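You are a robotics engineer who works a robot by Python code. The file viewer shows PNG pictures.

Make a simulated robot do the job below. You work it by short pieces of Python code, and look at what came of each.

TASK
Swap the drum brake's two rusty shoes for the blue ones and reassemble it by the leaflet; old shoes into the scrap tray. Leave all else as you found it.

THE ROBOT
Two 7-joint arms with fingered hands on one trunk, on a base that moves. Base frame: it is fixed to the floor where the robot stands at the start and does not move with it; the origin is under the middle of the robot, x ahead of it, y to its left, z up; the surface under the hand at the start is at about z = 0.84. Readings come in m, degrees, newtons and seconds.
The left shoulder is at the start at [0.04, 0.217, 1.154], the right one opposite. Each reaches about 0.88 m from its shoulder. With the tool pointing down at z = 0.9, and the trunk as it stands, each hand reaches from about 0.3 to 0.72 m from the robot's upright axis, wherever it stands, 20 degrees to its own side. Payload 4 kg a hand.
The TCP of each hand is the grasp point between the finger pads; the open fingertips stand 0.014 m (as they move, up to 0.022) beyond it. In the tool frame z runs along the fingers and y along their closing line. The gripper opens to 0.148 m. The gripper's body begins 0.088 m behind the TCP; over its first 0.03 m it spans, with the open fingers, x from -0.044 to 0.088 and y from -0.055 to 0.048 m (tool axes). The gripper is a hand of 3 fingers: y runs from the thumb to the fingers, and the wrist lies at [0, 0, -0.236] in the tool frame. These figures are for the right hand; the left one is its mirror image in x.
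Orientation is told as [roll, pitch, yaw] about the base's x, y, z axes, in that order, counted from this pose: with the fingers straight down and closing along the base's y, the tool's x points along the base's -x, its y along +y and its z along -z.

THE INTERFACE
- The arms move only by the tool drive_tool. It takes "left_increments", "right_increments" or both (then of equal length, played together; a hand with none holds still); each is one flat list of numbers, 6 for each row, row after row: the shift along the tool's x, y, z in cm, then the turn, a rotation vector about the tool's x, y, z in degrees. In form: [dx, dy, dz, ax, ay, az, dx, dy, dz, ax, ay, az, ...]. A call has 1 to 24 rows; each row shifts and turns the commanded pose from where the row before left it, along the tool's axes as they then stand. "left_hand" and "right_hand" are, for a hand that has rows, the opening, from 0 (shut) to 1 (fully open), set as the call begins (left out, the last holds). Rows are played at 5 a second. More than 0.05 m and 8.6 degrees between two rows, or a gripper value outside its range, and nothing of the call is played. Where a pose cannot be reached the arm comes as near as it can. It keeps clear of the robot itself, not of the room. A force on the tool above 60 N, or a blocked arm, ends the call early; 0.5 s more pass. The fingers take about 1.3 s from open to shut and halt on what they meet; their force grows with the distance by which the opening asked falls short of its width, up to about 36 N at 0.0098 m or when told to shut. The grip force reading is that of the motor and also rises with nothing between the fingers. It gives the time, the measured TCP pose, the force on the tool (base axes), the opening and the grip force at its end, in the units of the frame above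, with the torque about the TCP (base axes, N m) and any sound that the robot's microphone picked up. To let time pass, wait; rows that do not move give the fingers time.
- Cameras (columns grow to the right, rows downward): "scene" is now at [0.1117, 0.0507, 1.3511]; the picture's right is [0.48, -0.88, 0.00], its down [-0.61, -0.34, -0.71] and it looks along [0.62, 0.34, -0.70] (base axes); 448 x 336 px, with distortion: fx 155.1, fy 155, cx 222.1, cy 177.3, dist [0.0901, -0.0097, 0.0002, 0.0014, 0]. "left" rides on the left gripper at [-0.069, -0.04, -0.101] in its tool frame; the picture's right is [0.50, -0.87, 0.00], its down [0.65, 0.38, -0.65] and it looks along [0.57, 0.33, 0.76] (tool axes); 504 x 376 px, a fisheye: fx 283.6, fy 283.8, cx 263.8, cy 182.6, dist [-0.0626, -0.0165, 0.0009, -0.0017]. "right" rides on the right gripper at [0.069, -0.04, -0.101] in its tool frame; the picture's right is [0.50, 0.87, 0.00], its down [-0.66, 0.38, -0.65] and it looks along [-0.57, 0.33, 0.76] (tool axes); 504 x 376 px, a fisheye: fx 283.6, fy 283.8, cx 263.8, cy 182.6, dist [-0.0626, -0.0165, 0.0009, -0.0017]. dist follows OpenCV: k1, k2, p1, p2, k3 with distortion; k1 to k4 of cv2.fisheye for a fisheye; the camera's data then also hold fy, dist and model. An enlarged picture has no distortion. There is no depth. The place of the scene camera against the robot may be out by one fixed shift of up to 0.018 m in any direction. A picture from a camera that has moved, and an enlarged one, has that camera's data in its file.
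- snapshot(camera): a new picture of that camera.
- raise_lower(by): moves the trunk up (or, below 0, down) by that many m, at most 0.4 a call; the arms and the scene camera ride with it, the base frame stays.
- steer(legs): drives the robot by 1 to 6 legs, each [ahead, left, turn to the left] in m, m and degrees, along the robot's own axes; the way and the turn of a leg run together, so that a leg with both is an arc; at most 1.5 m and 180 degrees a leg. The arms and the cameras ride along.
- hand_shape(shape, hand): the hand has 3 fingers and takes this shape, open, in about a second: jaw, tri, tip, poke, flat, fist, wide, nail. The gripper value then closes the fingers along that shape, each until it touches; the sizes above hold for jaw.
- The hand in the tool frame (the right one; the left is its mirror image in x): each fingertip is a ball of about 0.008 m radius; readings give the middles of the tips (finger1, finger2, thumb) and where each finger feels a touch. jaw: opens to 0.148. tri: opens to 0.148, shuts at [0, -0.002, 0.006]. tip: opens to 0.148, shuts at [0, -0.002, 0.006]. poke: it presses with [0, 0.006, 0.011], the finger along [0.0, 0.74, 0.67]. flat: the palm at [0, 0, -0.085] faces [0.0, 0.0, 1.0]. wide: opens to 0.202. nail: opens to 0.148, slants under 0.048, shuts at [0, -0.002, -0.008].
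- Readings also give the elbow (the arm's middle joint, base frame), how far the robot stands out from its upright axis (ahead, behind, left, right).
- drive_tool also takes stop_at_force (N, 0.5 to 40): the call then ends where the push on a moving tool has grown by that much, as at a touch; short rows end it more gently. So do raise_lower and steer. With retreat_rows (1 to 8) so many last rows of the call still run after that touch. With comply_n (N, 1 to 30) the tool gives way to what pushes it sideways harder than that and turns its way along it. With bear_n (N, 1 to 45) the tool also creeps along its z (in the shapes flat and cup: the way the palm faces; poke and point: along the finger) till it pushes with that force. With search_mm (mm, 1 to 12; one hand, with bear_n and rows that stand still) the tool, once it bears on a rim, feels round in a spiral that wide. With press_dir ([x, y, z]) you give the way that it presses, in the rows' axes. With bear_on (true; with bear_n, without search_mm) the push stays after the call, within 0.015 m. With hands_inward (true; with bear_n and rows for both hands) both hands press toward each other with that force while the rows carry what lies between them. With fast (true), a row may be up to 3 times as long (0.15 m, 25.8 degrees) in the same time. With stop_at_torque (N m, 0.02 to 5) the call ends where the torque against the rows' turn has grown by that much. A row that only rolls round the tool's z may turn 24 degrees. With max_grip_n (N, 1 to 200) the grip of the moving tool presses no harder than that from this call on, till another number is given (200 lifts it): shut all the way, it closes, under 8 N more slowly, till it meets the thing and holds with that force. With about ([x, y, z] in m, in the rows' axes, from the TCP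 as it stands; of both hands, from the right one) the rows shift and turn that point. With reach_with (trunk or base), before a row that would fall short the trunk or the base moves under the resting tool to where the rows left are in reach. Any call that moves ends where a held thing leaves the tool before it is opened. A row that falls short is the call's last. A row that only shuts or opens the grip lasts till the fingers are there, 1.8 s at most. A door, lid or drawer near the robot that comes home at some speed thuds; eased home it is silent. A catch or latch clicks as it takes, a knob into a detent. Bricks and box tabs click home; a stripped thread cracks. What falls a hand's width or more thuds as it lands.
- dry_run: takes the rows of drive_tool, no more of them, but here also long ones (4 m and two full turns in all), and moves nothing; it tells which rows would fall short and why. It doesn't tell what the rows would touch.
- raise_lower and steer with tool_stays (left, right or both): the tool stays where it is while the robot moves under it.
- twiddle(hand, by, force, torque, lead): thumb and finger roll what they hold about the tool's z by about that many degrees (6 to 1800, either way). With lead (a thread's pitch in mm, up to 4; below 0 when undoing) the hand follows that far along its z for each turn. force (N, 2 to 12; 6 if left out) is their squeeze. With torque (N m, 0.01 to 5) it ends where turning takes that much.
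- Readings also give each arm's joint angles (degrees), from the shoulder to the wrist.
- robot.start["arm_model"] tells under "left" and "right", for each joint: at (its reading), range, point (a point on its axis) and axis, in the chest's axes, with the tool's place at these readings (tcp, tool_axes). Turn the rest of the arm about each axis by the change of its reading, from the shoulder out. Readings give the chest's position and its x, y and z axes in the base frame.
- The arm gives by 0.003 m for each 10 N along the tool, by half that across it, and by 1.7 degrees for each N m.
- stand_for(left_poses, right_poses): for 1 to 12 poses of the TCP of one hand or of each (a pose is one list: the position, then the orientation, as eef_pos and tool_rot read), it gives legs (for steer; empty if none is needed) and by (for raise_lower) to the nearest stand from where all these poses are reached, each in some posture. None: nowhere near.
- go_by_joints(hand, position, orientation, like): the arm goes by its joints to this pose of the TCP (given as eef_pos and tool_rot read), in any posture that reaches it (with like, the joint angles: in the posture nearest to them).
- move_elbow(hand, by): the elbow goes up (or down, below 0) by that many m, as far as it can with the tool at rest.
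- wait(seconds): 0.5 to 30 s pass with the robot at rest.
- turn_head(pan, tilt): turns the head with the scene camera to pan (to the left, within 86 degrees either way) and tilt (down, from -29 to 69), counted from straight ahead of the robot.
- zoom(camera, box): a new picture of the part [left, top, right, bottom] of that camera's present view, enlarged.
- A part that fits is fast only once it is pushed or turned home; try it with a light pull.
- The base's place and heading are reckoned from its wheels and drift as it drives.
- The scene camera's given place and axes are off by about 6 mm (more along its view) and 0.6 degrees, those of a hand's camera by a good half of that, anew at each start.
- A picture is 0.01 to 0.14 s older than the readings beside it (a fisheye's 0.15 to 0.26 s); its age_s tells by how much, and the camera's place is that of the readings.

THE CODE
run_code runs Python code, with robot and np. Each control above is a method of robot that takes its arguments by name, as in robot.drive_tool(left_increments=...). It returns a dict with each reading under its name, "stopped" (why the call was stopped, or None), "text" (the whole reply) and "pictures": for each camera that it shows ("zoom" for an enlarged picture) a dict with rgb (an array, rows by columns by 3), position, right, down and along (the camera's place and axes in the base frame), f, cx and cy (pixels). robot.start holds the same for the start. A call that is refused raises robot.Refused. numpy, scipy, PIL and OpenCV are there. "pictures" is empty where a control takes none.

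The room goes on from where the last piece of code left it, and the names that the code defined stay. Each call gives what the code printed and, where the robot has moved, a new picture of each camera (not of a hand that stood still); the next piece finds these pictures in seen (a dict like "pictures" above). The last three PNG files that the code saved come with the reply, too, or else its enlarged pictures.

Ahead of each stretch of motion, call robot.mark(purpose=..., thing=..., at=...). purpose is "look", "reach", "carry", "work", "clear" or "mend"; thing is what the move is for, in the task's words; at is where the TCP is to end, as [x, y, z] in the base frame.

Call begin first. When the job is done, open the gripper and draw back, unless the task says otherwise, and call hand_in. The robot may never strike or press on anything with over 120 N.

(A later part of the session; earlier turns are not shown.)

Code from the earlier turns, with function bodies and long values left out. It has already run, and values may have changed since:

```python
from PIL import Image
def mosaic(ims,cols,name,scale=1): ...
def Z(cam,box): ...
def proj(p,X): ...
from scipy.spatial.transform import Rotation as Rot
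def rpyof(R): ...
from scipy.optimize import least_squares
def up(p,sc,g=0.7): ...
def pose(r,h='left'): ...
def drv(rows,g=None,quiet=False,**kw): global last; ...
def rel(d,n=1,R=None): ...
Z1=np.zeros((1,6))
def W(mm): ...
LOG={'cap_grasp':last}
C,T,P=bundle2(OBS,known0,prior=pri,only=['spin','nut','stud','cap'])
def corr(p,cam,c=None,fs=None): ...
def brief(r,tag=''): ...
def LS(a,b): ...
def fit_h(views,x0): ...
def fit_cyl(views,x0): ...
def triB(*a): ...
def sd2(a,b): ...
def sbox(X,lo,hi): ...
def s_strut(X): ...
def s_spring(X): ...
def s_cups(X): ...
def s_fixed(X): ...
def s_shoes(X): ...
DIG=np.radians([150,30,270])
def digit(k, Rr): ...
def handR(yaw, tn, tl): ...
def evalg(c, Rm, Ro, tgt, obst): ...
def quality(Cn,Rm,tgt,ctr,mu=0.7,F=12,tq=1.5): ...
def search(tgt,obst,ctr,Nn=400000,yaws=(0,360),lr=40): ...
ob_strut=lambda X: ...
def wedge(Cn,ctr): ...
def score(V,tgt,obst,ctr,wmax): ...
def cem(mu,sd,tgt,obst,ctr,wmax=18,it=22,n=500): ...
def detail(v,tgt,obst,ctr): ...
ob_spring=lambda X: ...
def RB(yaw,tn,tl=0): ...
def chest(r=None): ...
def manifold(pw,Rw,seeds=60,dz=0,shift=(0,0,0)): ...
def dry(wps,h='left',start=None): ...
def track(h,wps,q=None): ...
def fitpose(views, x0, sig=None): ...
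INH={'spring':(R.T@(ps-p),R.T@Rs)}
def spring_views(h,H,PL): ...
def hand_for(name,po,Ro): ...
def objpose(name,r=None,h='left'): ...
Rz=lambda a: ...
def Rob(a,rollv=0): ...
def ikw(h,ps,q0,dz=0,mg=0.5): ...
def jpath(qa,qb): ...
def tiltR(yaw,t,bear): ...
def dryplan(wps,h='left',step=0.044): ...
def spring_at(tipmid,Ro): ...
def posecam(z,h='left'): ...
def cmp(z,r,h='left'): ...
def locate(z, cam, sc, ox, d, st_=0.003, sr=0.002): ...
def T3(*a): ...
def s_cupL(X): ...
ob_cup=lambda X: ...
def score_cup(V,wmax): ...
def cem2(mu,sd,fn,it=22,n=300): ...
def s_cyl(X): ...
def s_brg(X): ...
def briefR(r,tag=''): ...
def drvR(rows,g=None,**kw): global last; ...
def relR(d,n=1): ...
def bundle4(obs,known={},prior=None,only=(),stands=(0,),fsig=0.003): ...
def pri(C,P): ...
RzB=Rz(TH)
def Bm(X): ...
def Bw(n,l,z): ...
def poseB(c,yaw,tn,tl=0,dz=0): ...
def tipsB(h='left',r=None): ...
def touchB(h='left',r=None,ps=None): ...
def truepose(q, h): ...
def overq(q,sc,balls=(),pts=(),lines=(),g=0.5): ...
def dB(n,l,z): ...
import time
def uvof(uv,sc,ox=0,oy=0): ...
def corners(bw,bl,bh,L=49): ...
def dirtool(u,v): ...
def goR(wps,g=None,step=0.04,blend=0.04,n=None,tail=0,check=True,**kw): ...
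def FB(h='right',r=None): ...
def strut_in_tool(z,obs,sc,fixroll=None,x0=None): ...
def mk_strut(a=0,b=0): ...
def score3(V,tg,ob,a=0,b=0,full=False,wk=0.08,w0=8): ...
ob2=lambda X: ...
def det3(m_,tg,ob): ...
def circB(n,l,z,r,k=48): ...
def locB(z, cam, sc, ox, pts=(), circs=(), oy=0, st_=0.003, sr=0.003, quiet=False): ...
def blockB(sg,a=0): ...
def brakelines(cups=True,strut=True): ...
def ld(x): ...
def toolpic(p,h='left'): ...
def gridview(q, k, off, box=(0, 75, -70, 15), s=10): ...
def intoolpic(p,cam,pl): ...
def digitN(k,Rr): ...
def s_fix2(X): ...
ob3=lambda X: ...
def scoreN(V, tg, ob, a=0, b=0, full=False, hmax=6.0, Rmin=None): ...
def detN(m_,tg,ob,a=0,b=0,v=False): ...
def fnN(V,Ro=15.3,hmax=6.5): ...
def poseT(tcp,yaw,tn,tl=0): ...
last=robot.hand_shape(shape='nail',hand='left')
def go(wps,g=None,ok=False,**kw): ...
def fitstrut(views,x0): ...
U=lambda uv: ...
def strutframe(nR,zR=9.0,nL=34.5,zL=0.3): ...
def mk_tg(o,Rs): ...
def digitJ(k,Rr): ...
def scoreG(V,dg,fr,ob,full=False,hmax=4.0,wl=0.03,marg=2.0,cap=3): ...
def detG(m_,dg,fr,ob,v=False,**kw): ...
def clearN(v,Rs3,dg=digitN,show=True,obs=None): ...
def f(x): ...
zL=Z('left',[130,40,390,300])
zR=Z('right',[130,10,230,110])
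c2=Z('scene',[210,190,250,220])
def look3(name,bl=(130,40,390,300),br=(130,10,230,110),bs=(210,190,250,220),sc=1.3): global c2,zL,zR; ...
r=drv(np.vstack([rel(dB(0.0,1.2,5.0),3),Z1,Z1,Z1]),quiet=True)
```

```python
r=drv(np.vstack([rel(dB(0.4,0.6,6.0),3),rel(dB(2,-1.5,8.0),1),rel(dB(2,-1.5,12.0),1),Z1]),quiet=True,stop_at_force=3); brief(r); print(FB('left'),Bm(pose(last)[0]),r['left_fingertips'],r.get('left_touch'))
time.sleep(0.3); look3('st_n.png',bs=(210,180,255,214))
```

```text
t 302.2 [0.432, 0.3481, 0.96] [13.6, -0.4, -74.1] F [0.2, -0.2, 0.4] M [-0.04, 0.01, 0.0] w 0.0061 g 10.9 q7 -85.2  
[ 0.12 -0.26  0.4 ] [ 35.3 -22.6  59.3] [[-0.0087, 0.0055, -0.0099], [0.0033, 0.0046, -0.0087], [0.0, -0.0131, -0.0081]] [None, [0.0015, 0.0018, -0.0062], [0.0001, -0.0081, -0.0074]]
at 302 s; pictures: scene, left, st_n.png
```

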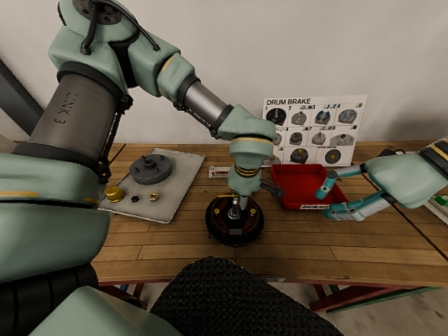

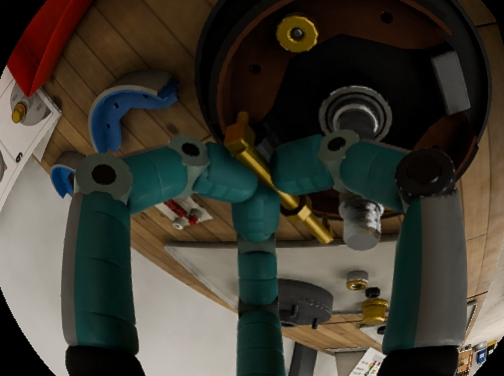

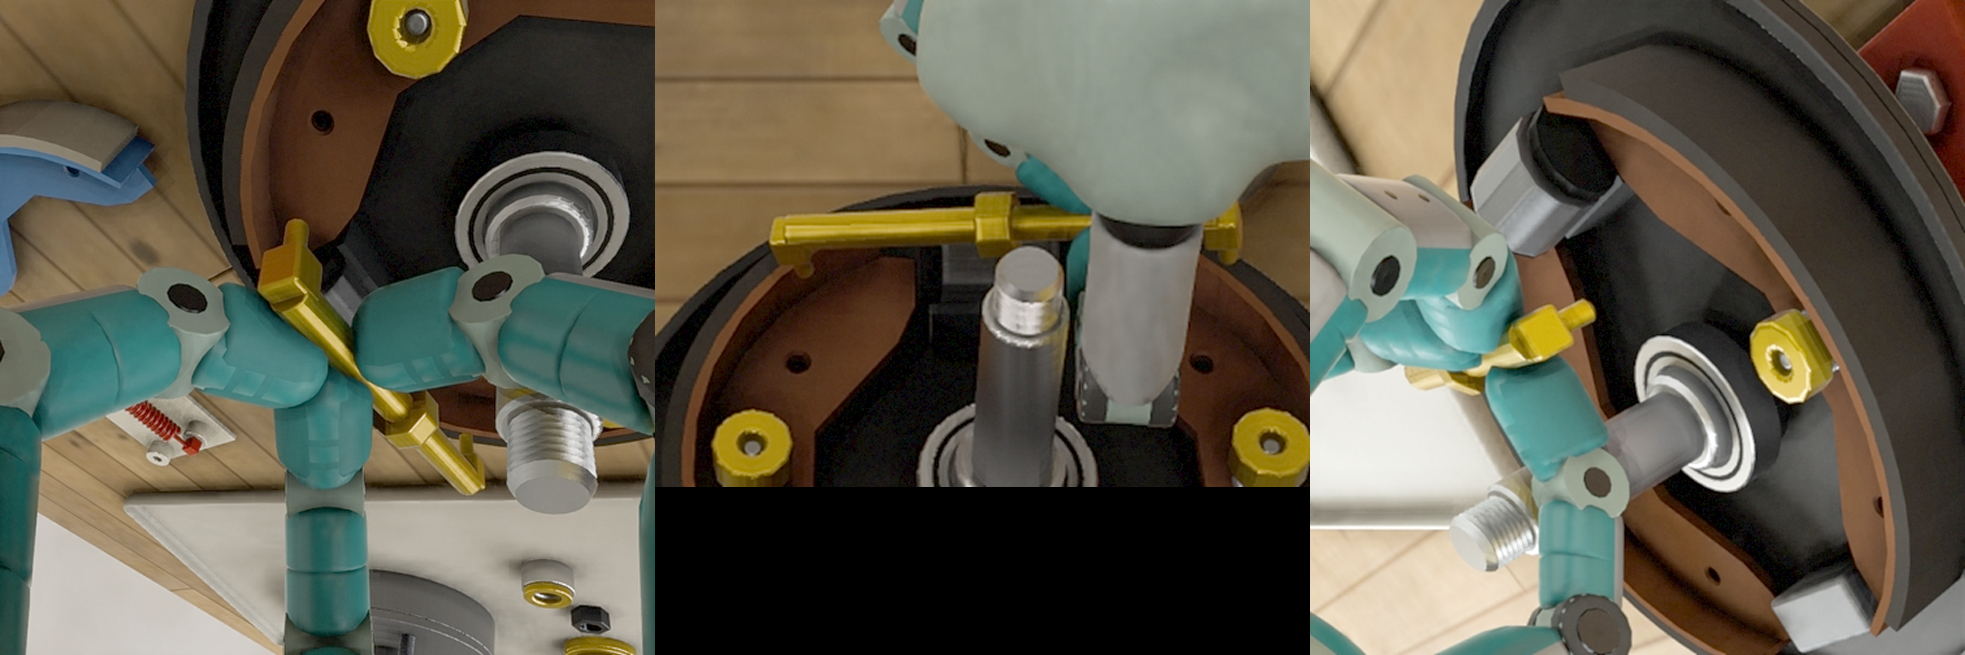

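```python
a=Z('left',[215,105,270,160]); b=Z('left',[300,205,345,250]); c=Z('scene',[212,186,254,202]); d=Z('right',[140,45,180,85])
mosaic([up(a,1.4,0.55),up(b,1.4,0.55),up(c,1.4*504/448,0.55),up(d,1.4,0.55)],2,'st_o.png'); print(c['rgb'].shape)
```

```text
(333, 448, 3)
at 302 s; pictures: st_o.png
```

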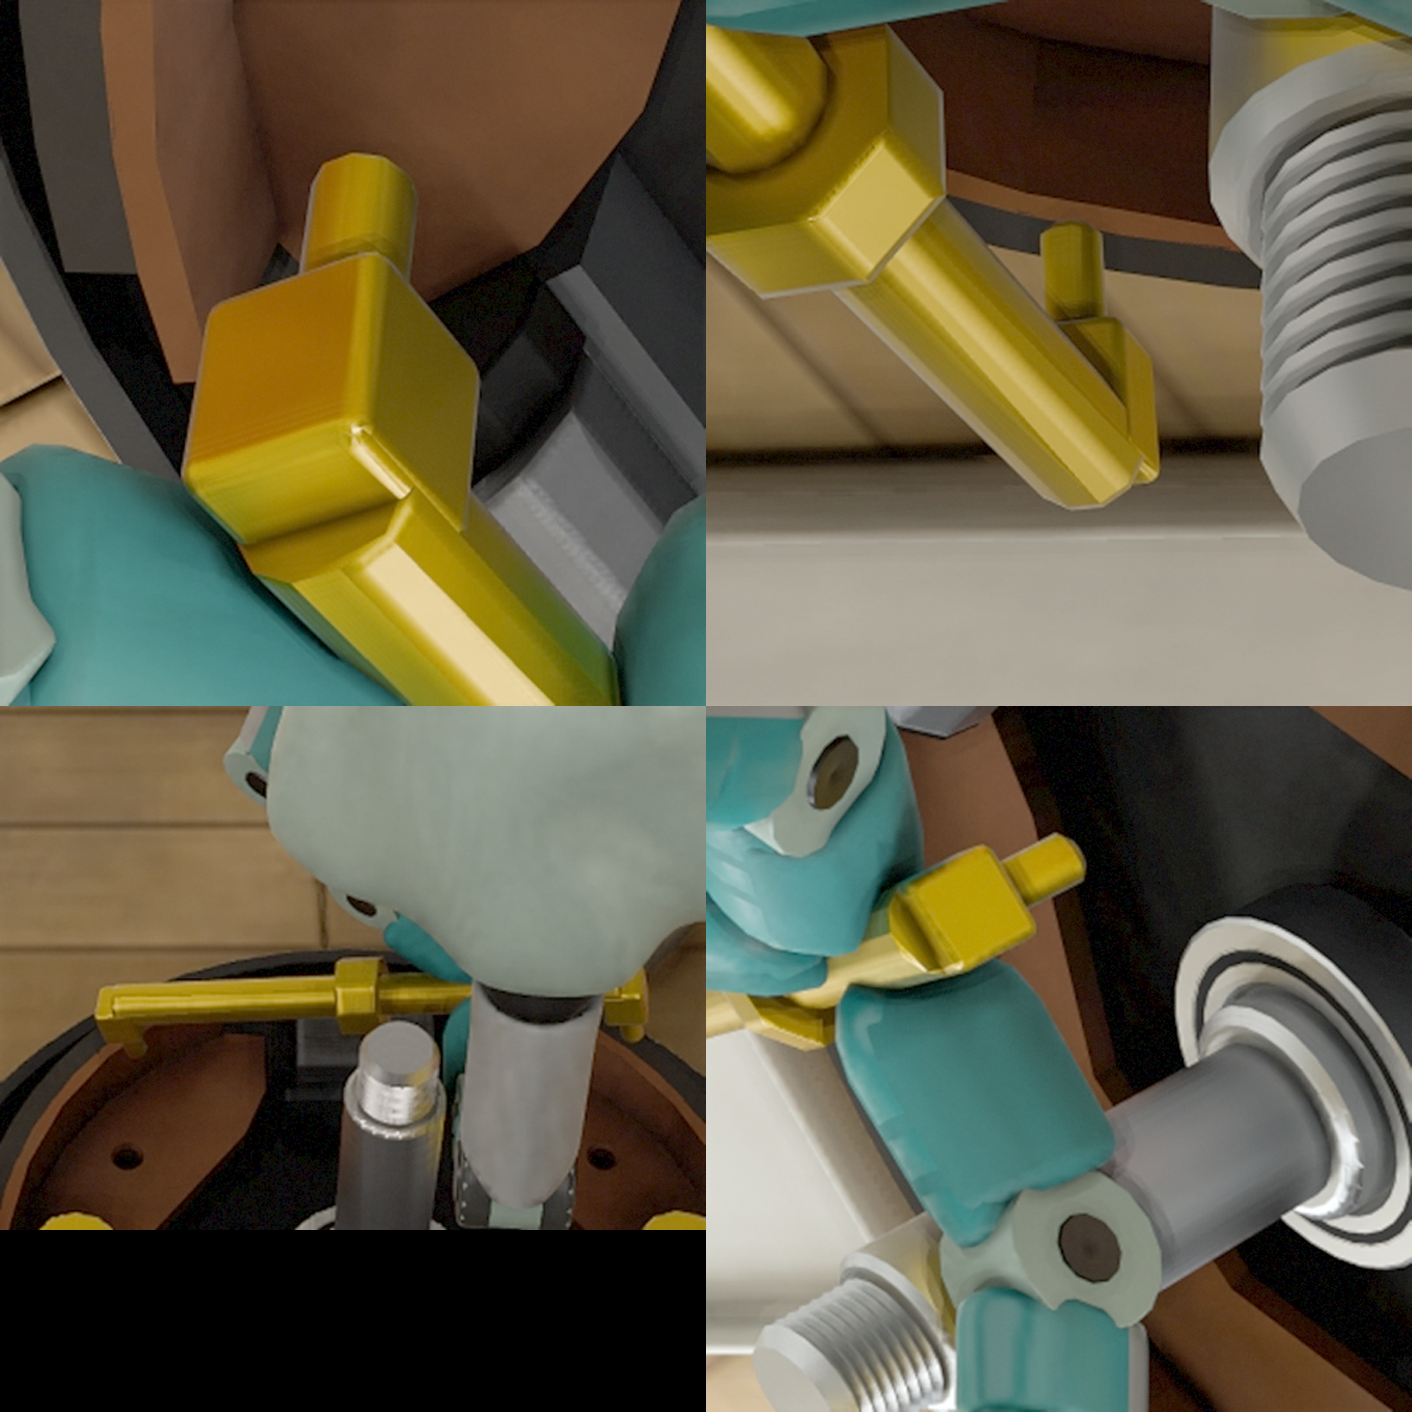

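```python
qa=corr(a,'left'); qb=corr(b,'left'); tp,tR=truepose(qa,'left')
qS_=locB(c,'scene',1.4*504/448,0,oy=706,pts=[((34.5,49,2.7),(127,1157)),((34.4,-48.6,2.7),(601,1157)),((0,0,84.3),(397,1052))])
qd=locB(zR,'right',1.3,1310,circs=[((0,0,8.1,20.7),[(1636,375),(1645,342),(1668,336),(1705,360),(1740,410),(1754,460),(1745,488),(1722,490)]),((0,-58,21.3,9.1),[(1750,345),(1755,324),(1772,318),(1791,332),(1808,363),(1809,386),(1800,402),(1774,394),(1756,369)])])
def samecam(z,cam,qref,zref):
    # carry a located camera's fix over to another zoom from the same stop
    q0=corr(zref,cam); A0=np.stack([q0['right'],q0['down'],q0['along']],1); A1=np.stack([qref['right'],qref['down'],qref['along']],1); D=A1@A0.T
    q=corr(z,cam); q['position']=q['position']+qref['position']-q0['position']
    for k in ('right','down','along'): q[k]=D@q[k]
    return q
qd=samecam(d,'right',qd,zR)
def SV(bw,bl,bh,pl):
    L=49;u=lambda uv,ox=0,oy=0,sc=1.4:uvof(uv,sc,ox,oy)
    A=[(qa,(bw,-L-bl,bh),u((183,478)),.4),(qa,(-bw,-L-bl,bh),u((359,430)),.4),(qa,(bw,-L-bl,0),u((212,304)),.4),(qa,(-bw,-L-bl,0),u((378,251)),.4),(qa,(-bw,-L+bl,0),u((482,372)),.4),(qa,(-bw,-L+bl,bh),u((468,531)),.4),(qa,(0,-L,-pl),u((364,187)),.2),
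       (qb,(0,L,-pl),u((1072,240),706),.3),(qb,(-bw,L-bl,0),u((1118,316),706),.4),(qb,(-bw,L+bl,0),u((1151,362),706),.4),(qb,(-bw,L+bl,bh),u((1161,479),706),.4),(qb,(-bw,L-bl,bh),u((1128,435),706),.3)]
    O=[(qS_,(0,L,-pl),u((137,1050),0,706,1.575),1),(qS_,(-bw,L+bl,bh),u((96,1013),0,706,1.575),1),(qS_,(-bw,-L-bl,0),u((645,1022),0,706,1.575),1),
       (qd,(bw,-L-bl,0),u((988,843),706,706),.5),(qd,(-bw,-L-bl,0),u((1036,930),706,706),.5),(qd,(-bw,-L-bl,bh),u((957,972),706,706),.5),(qd,(0,-L,-pl),u((1070,855),706,706),.3)]
    return A,O
def f(x):
    A,O=SV(*x[6:10]); R1_=RzB@Rot.from_rotvec(x[3:6]).as_matrix(); p1=Bw(*x[:3])
    r=[(proj(q,p1+R1_@np.array(X)/1000)[0]-uv)*w for q,X,uv,w in A]+[(proj(q,p1+dB(*x[10:13])+R1_@np.array(X)/1000)[0]-uv)*w for q,X,uv,w in O]
    r.append((x[6:10]-[3.6,3.6,8.1,9])/[.3,.3,.4,1]); r.append(x[10:13]/1.2); return np.concatenate(r)
s=least_squares(f,[32,5,50,-0.25,0,-0.1,3.6,3.6,8.1,9,0,0,0]); x=s.x; print(x[:3].round(1),np.degrees(x[3:6]).round(1),x[6:].round(1),s.fun.round(1))
pS=Bw(*x[:3]); RS=RzB@Rot.from_rotvec(x[3:6]).as_matrix(); INH['strut']=(tR.T@(pS-tp),tR.T@RS); print(INH['strut'])
print('rod in tool',[(tR.T@(pS+RS@[0,l/1000,0.0083]-tp)*1000).round(1) for l in (-36,-29,-22)])
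SPIN=x[9]
mid=(P['p00']+P['p01'])/2; dv=P['p00']-P['p01']; angH=np.degrees(np.arctan2(dv[1],dv[0]))-90; print(mid,angH)
ph,Rh=hand_for('strut',mid,Rz(angH)); print(ph,rpyof(Rh),Rh[:,2])
print(dry([(pose(last)[0]+dB(20,0,45),pose(last)[1]),(ph+[0,0,0.05],Rh),(ph,Rh)]))
```

```text
cam shift (brake mm) [-0.8 -1.3  3.1] rot [-0.14 -0.18 -0.  ] res [-0.9  1.1 -0.6  0.1  1.4 -1.1]
   cam shift (brake mm) [-0.1 -0.3  1.1] rot [ 0.2  -0.06  0.11] res [ 1.1  0.6  0.4  2.2  2.5  0.5 -1.5  1.3  1.1  0.2 -1.9 -0.8  0.1  1.3  0.   0.2  0.6]
[34.6  1.7 48.2] [-13.6  -0.9  -8.6] [ 3.7  3.7  8.3  7.8 -0.8 -0.9  0.3] [ 0.7 -0.5  0.1 -2.7  0.9  0.5  1.2 -1.2 -0.1 -0.7 -1.   2.3  0.9  0.5 -0.5 -0.  -0.9  1.2 -0.7 -0.1 -1.   1.1 -1.   2.   1.1  2.3  1.   4.8  1.4  5.6 -3.8
 -0.4 -2.7 -0.7 -2.  -1.2 -1.9 -0.3  0.5  0.3  0.6 -1.2 -0.7 -0.7  0.2]
(array([ 0.025 , -0.0048,  0.0094]), array([[-0.0587,  0.9716,  0.2291],
       [ 0.9775,  0.0093,  0.2109],
       [ 0.2028,  0.2364, -0.9503]]))
rod in tool [array([-8.1, -3.4, -7. ]), array([-1.3, -3.3, -5.3]), array([ 5.5, -3.3, -3.7])]
[0.6502 0.4969 0.8533] 20.645194535033667
[0.6635 0.4736 0.8576] [ 12.5127  13.247  -65.8982] [ 0.1064  0.2927 -0.9503]
every row is in reach
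left fingertips at the last pose, as now bent (base frame): [[0.671, 0.465, 0.866], [0.666, 0.476, 0.867], [0.652, 0.466, 0.862]]
at 302 s; pictures: scene
```

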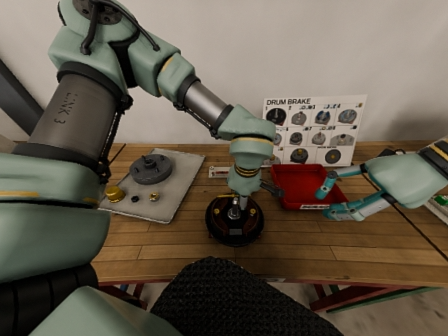

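```python
def strut_at(tipmid,Ro,pl=8.3): return hand_for('strut',np.array(tipmid)+Ro@np.array([0,0,pl/1000]),Ro)
RoH=Rob(angH,-7)
ph,Rh=strut_at(mid+[0,0,0.014],RoH); print(ph,rpyof(Rh),RzB.T@Rh[:,2])
pL,RL=pose(last)
robot.mark(purpose='carry',thing='strut',at=(ph-[0,0,0.02]).round(4).tolist())
wps=[(pL+dB(28,-2,42),RL),(ph+[0,0,0.05],Rh),(ph,Rh)]
print(dryplan(wps))
```

```text
[0.662  0.4731 0.8803] [ 19.6768  12.726  -64.2863] [ 0.3181  0.235  -0.9185]
('every row is in reach', 10)
at 302 s; pictures: scene
```

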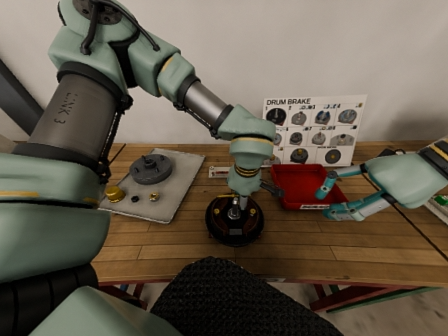

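```python
RoH=Rob(angH,7)
ph,Rh=strut_at(mid+[0,0,0.014],RoH); print(ph,rpyof(Rh),RzB.T@Rh[:,2])
wps=[(pL+dB(28,-2,42),RL),(ph+[0,0,0.05],Rh),(ph,Rh)]
t_=dryplan(wps+[(ph-[0,0,0.022],Rh)]); print(t_)
if 'every row' in t_[0]:
    r=go(wps,step=0.035,blend=0.04,tail=1); print(r['left_joint angles'],r['left_fingertips'],r.get('left_touch'))
    time.sleep(0.3)
    zL=Z('left',[170,50,400,280]); c2=Z('scene',[203,158,243,188])
    mosaic([up(zL,1.8,0.6),up(c2,2.0,0.6)],2,'st_p.png')
```

```text
[0.6649 0.4742 0.8793] [  5.3239  13.5677 -67.5672] [ 0.0865  0.236  -0.9679]
('every row is in reach', 10)
  rows 13 err mm [ 0.6 -0.4 -0.8] deg [-0.16 -0.04  0.27]
 t 305.6 [0.6655, 0.4738, 0.8785] [5.3, 13.4, -67.3] F [-0.2, 0.1, -0.4] M [-0.02, 0.0, 0.01] w 0.0061 g 10.6 q7 -151.1  
[98.7, 20.3, -126.0, 51.6, -102.5, 93.7, -151.1] [[-0.0087, 0.0055, -0.0099], [0.0042, 0.004, -0.0091], [0.0, -0.0131, -0.0081]] [None, [0.0005, 0.0021, -0.006], [-0.0002, -0.0081, -0.0073]]
at 306 s; pictures: scene, left, st_p.png
```

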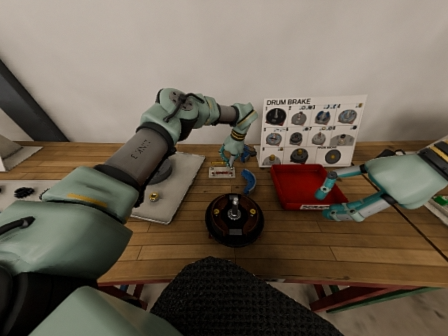

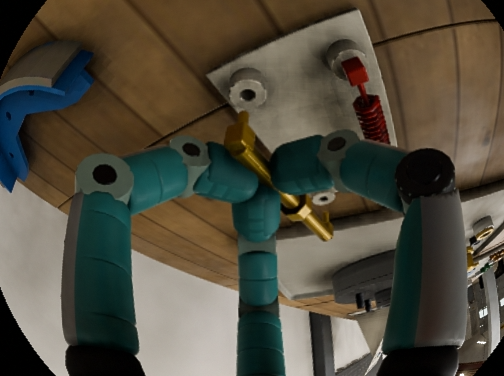

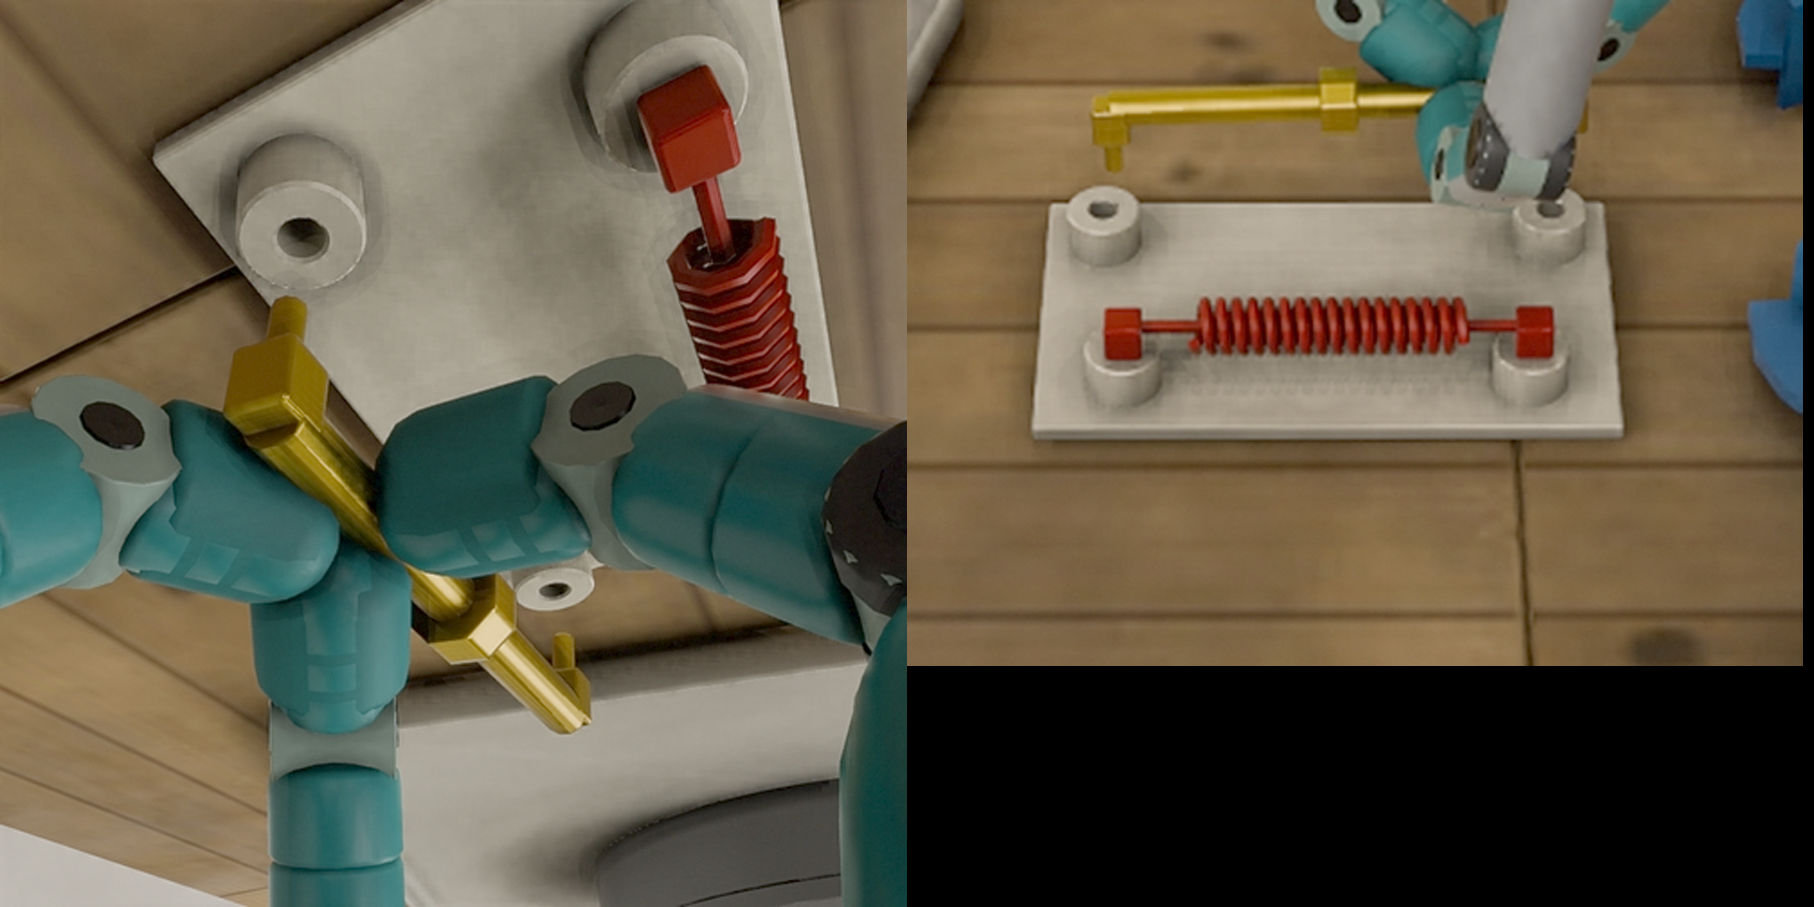

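```python
def Bv(X): return tuple(Bm(X)) 
def Bx(X): return RzB.T@(np.array(X)-Bw(0,0,0))*1000
B00,B01,B03,B02=[Bx(P[k]) for k in ('p00','p01','p03','p02')]
qL_=locB(zL,'left',1.8,0,pts=[(B01,(303,237)),(B00,(556,590))],circs=[((*B03,7.2),[(606,105),(620,62),(660,39),(705,41),(738,62),(748,95)]),((*B01,7.2),[(238,235),(262,194),(305,182),(348,200),(367,243),(345,282),(290,289),(250,268)])])
qS_=locB(c2,'scene',2.0,907,pts=[(B00,(1104,209)),(B01,(1550,208))],st_=0.004)
tp,tR=truepose(qL_,'left'); po=tp+tR@INH['strut'][0]; Ro=tR@INH['strut'][1]
for nm,l,Bk,uv in (('near',-49,B01,(287,309)),('far',49,B00,(564,640))):
    X=po+Ro@np.array([0,l,-7.8])/1000; print(nm,(Bx(X)-Bk).round(1),(proj(qL_,X)[0]+.5)*1.8-.5,uv)
X,_=T3((qL_,1.8,0,(564,640)),(qS_,2.0,907,(1115,167)))[:2]; print('far by two views',(Bx(X)-B00).round(1),_)
```

```text
cam shift (brake mm) [ 0.8  0.5 -0.5] rot [ 0.24 -0.24  0.61] res [-1.7 -0.   1.5  0.4 -1.9 -6.6 -3.6  1.7  0.7 -3.4 -1.3 -0.7 -1.6 -2.2 -4.8 -6.4 -3.1 -2.5]
   cam shift (brake mm) [-1.2 -0.3  1.2] rot [0.   0.01 0.01] res [-0.4 -0.1  0.4  0.1]
near [ 1.4 -0.4 12.7] [289.2894 310.398 ] (287, 309)
far [ 2.1 -0.6 12.7] [559.2125 649.256 ] (564, 640)
far by two views [ 0.1 -3.  12.2] [0.0002, 0.0002]
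at 306 s; pictures: none, as the robot has not moved
```

```python
r=drv(np.vstack([rel(dB(-1.2,1.0,-9.5),3),Z1]),quiet=True,stop_at_force=2.5); brief(r)
time.sleep(0.3)
a=Z('left',[220,85,280,145]); b=Z('left',[300,190,345,235]); c=Z('scene',[206,161,240,178])
mosaic([up(a,1.2,0.6),up(b,1.2,0.6),up(c,1.6,0.6)],3,'st_q.png')
```

```text
t 306.6 [0.6644, 0.4742, 0.8698] [5.3, 13.4, -67.3] F [0.2, 0.1, -0.8] M [-0.01, -0.03, 0.01] w 0.0061 g 10.9 q7 -150.0
at 307 s; pictures: scene, left
```

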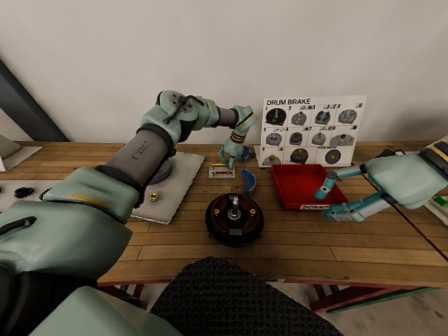

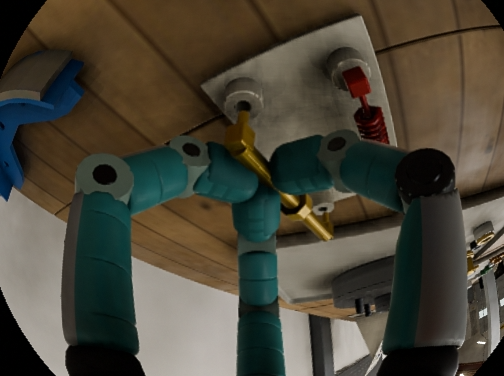

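View /workdir/runs/start0/st_q.png

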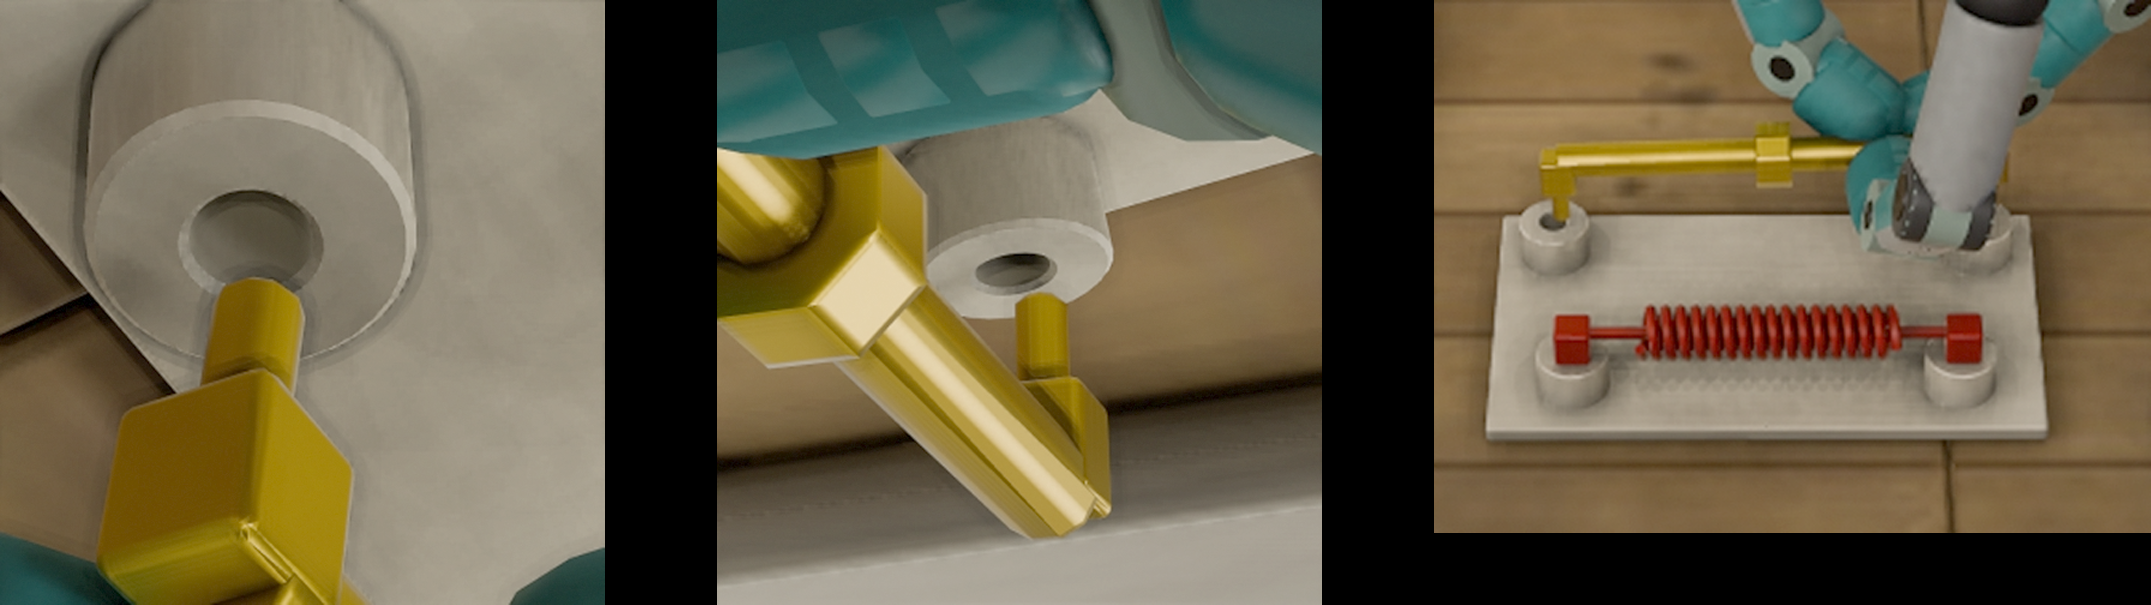

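```python
r=drv(np.vstack([rel(dB(0.5,1.5,-0.5),1),rel(dB(0,0,-3),2),rel(dB(0.5,0,-5.5),3),Z1]),quiet=True,stop_at_force=3); brief(r); print(FB('left'),touchB())
time.sleep(0.3)
a=Z('left',[215,85,285,155]); b=Z('left',[300,195,345,240]); c=Z('scene',[206,161,240,178])
mosaic([up(a,1.2,0.6),up(b,1.2,0.6),up(c,1.35,0.6)],3,'st_r.png'); time.sleep(0.2)
```

```text
t 308.2 [0.664, 0.4773, 0.8606] [5.3, 13.4, -67.3] F [0.1, 0.0, -1.8] M [0.0, -0.02, -0.02] w 0.0059 g 10.4 q7 -150.0  
[ 0.09 -0.04 -1.8 ] [None, [298.5, 14.8, -33.9], [289.5, 14.2, -33.6]]
at 308 s; pictures: scene, left, st_r.png
```

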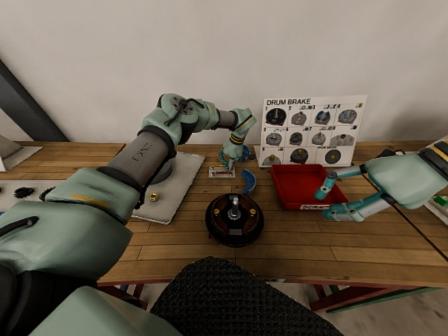

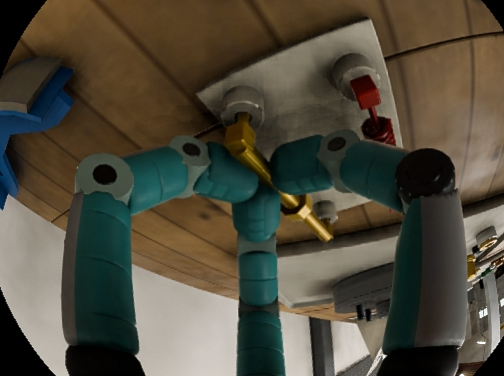

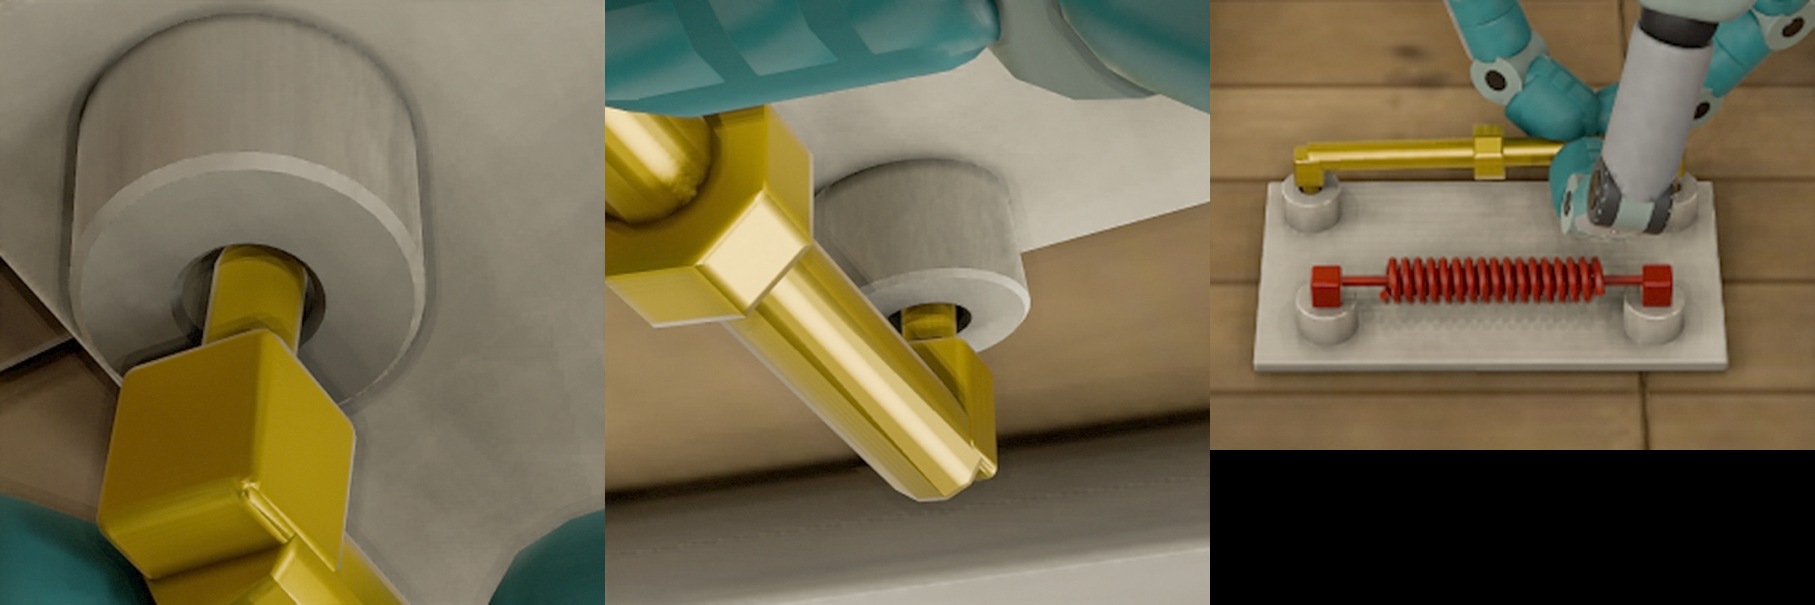

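```python
def mk_cup(sg):
    def tg(X):
        r=np.hypot(X[...,0],X[...,1]-58*sg); return np.minimum(sd2(r-9.2,np.abs(X[...,2]-16.9)-4.4),sd2(r-7,X[...,2]-13))
    return tg
ob4=lambda X:np.minimum(s_fix2(X),s_shoes(X))
def scoreC(V,sg,full=False,wt=0.03,marg=2.5,cmin=0.5):
    tg=mk_cup(sg); Rm=handR(V[:,0],V[:,1],V[:,2]); p=V[:,3:6]; Ro=V[:,6]; Nn=len(V)
    cl=np.full(Nn,99.); tc=cl.copy(); c2=cl.copy(); Rc=np.zeros((Nn,3)); ZN=np.zeros((Nn,3))
    def Wd(pts): return p[:,None]+np.einsum('nij,nkj->nki',Rm,pts)
    for k in range(3):
        pts,rad=digitN(k,Ro); X=Wd(pts); cl=np.minimum(cl,(ob4(X)-rad).min(1)); tc=np.minimum(tc,(tg(X)-rad).min(1))
        e=Rm@np.array([np.cos(DIG[k]),np.sin(DIG[k]),0]); dr=np.linspace(0,1,31)[None]*(Ro[:,None]-7.5)
        Y=X[:,None,:3]-dr[...,None,None]*e[:,None,None]; s=(tg(Y)-[5.5,0.3,0.3]).min(-1); hit=s<0; i=hit.argmax(1)
        Rc[:,k]=np.where(hit.any(1),Ro-dr[np.arange(Nn),i],np.nan); r_=np.nan_to_num(Rc[:,k],nan=8)
        pts,rad=digitN(k,r_); X=Wd(pts); c2=np.minimum(c2,(ob4(X)-rad).min(1)); ZN[:,k]=X[:,1:3,2].mean(1)
    top=np.einsum('nji,nj->ni',Rm,np.array([0,0,85.])-p); cl=np.minimum(cl,sd2(np.hypot(top[:,0],top[:,1])-50,top[:,2]+85)-4)
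    sp=np.nan_to_num(np.nanmax(Rc,1)-np.nanmin(Rc,1),nan=9); m=np.minimum(np.minimum(cl,tc),c2)
    s=-0.6*ZN.max(1)-0.4*ZN.mean(1)-3*np.maximum(cmin-m,0)-0.5*np.maximum(sp-1,0)-4*np.isnan(Rc).sum(1)-wt*np.hypot(V[:,1],V[:,2])-np.maximum(np.nan_to_num(Rc).max(1)+marg-Ro,0)
    return (s,cl,tc,c2,ZN,Rc) if full else (s,)
def detC(m_,sg,**kw):
    s_,cl,tc,c2,ZN,Rc=scoreC(m_[None],sg,full=True,**kw); print(m_.round(1),'s %.1f open %.1f tgt %.1f shut %.1f'%(s_[0],cl[0],tc[0],c2[0]),'nail z',ZN[0].round(1),'Rc',Rc[0].round(1))
for wt in (0.35,0.2,0.1):
    for y0 in (180,210,150):
        m_=cem2([y0,0,8,0,58,15,18],[10,5,5,1,1,2,1],lambda V:scoreC(V,1,wt=wt),it=22,n=200); detC(m_,1,wt=wt)
lf=Z('scene',[333,103,365,127]); lf2=Z('scene',[262,122,300,150])
mosaic([up(lf,1.8),up(lf2,1.8)],2,'leaf45.png')
```

```text
[213.3  -0.3   0.7  -0.7  57.8  18.9  32.1] s -20.0 open 0.8 tgt 15.0 shut 0.5 nail z [19.6 19.7 19.8] Rc [12.4 13.2 12.4]
[206.2  -0.    0.   -0.4  58.1  19.3  21.4] s -20.1 open 0.5 tgt 5.5 shut 0.6 nail z [20.1 20.1 20.1] Rc [12.6 13.1 12.6]
[162.3   0.    0.   -0.1  58.1  19.3  23.1] s -20.1 open 0.7 tgt 7.2 shut 0.5 nail z [20.1 20.1 20.1] Rc [12.7 12.7 12.7]
[181.9  -0.    0.   -0.1  57.8  19.3  17.9] s -20.1 open 0.5 tgt 2.8 shut 0.5 nail z [20.1 20.1 20.1] Rc [12.7 12.7 13.1]
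[218.3  -1.4   2.6  -0.8  57.8  18.1  22.5] s -19.7 open 0.5 tgt 5.6 shut 0.5 nail z [18.6 18.7 19.3] Rc [12.5 13.5 12.5]
[141.7   1.5   3.    0.9  57.8  18.   21.2] s -19.8 open 0.5 tgt 4.3 shut 0.5 nail z [18.6 18.5 19.3] Rc [13.4 12.5 12.5]
[151.1   4.4  12.9   0.1  57.7  15.5  17.8] s -19.0 open 0.6 tgt 0.9 shut 0.5 nail z [15.5 15.  18.5] Rc [13.7 13.  13.7]
[208.8  -4.5  13.   -0.2  57.6  15.5  19.3] s -18.9 open 0.5 tgt 2.2 shut 0.5 nail z [14.9 15.5 18.4] Rc [13.  13.8 13.4]
[150.8   4.4  12.8   0.3  58.   15.6  19.1] s -19.0 open 0.6 tgt 2.4 shut 0.5 nail z [15.6 15.1 18.5] Rc [13.7 12.9 13.3]
at 308 s; pictures: leaf45.png
```

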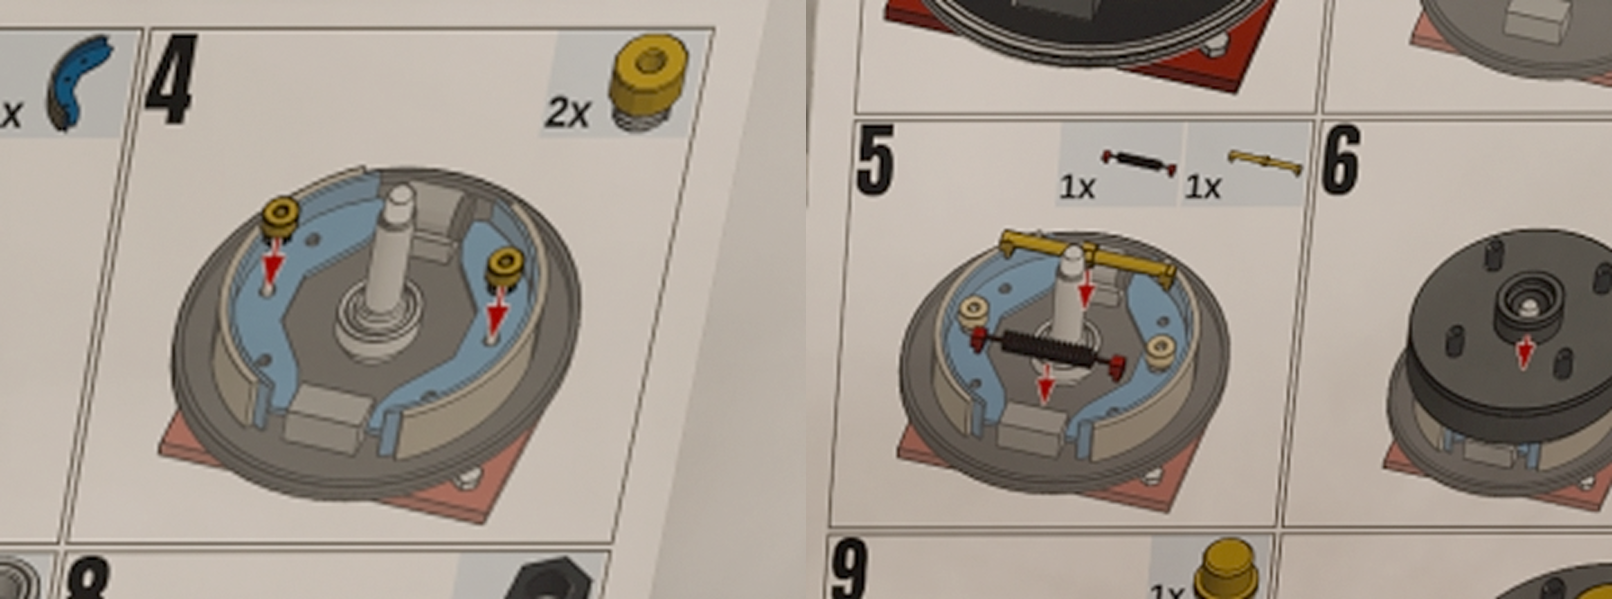

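```python
r=drv(rel(dB(0.2,0,-2.0),1),quiet=True,stop_at_force=3); brief(r)
LOG['strut_place']={k:v for k,v in last.items() if k!='pictures'}
robot.mark(purpose='clear',thing='strut',at=(pose(last)[0]+[0,0,0.04]).round(4).tolist())
r=drv([Z1]*2,g=W(19),quiet=True); brief(r); print(touchB())
time.sleep(0.3); c=Z('scene',[206,161,240,178]); Image.fromarray(up(c,2,0.6)).save('st_s.png')
CL=np.array([-89,4.4,12.9,0.1,57.8,15.5]); detC(np.append(CL,18.5),1)
pC,RC=poseT(CL[3:],*CL[:3]); pL,RL=pose(last)
wps=[(pL+dB(0,0,45),RL),(pL+dB(-120,25,105),RL),(pC+dB(25,0,40),RC),(pC+dB(0,0,17),RC)]
print(dryplan(wps+[(pC,RC)]))
```

```text
t 308.9 [0.6655, 0.4781, 0.8593] [5.3, 13.4, -67.3] F [-0.5, -0.7, 0.1] M [0.01, -0.05, 0.01] w 0.006 g 9.7 q7 -150.0  
 t 310.5 [0.6664, 0.4778, 0.8599] [5.3, 13.5, -67.4] F [0.76, 0.54, 1.09] M [-0.06, 0.14, 0.02] w 0.0215 g 0.0 q7 -150.6  
[None, None, [251.5, 11.7, -36.3]]
[-89.    4.4  12.9   0.1  57.8  15.5  18.5] s -18.1 open 0.5 tgt 1.6 shut 0.5 nail z [15.  18.4 15.5] Rc [13.  13.4 13.7]
('every row is in reach', 11)
at 311 s; pictures: scene, left, st_s.png
```

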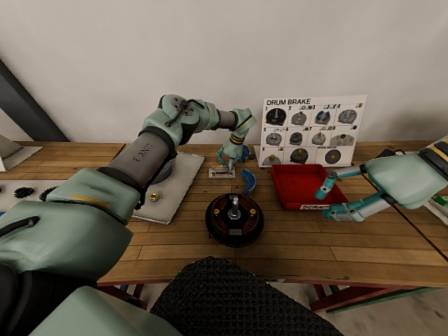

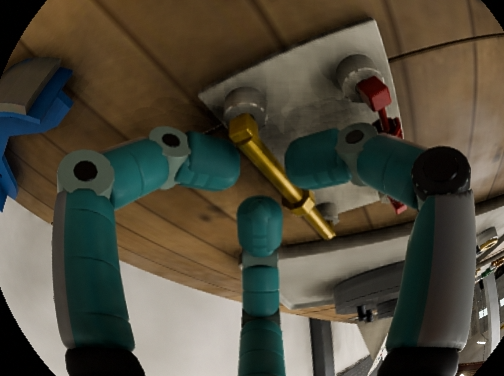

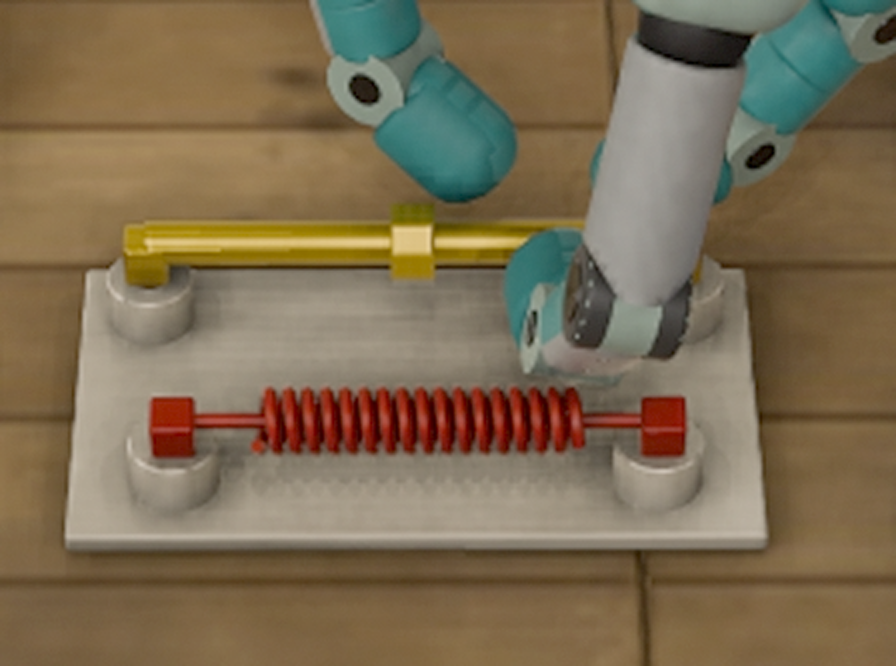

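```python
robot.mark(purpose='reach',thing='left hold-down cup',at=pC.round(4).tolist())
r=go(wps,step=0.04,blend=0.03,tail=1); print(Bm(pose(last)[0]),r['left_joint angles'])
time.sleep(0.3)
zL=Z('left',[150,40,380,270]); zR=Z('right',[125,20,205,100]); c2=Z('scene',[200,160,260,230])
mosaic([up(zL,1.35,0.55),up(c2,1.35*504/448,0.55),up(zR,1.35,0.55)],3,'cupL_a.png')
```

```text
rows 12 err mm [-0.9 -1.5 -2.5] deg [-0.23  0.01 -0.2 ]
 t 314.1 [0.3695, 0.4091, 0.9307] [4.6, 12.6, -67.8] F [0.0, 0.6, -0.5] M [-0.01, 0.0, 0.0] w 0.0206 g 0.0 q7 -88.5  
[-1.3 56.7 30. ] [113.5, 33.4, -117.8, 131.2, -110.4, 95.8, -88.5]
at 314 s; pictures: scene, left
```

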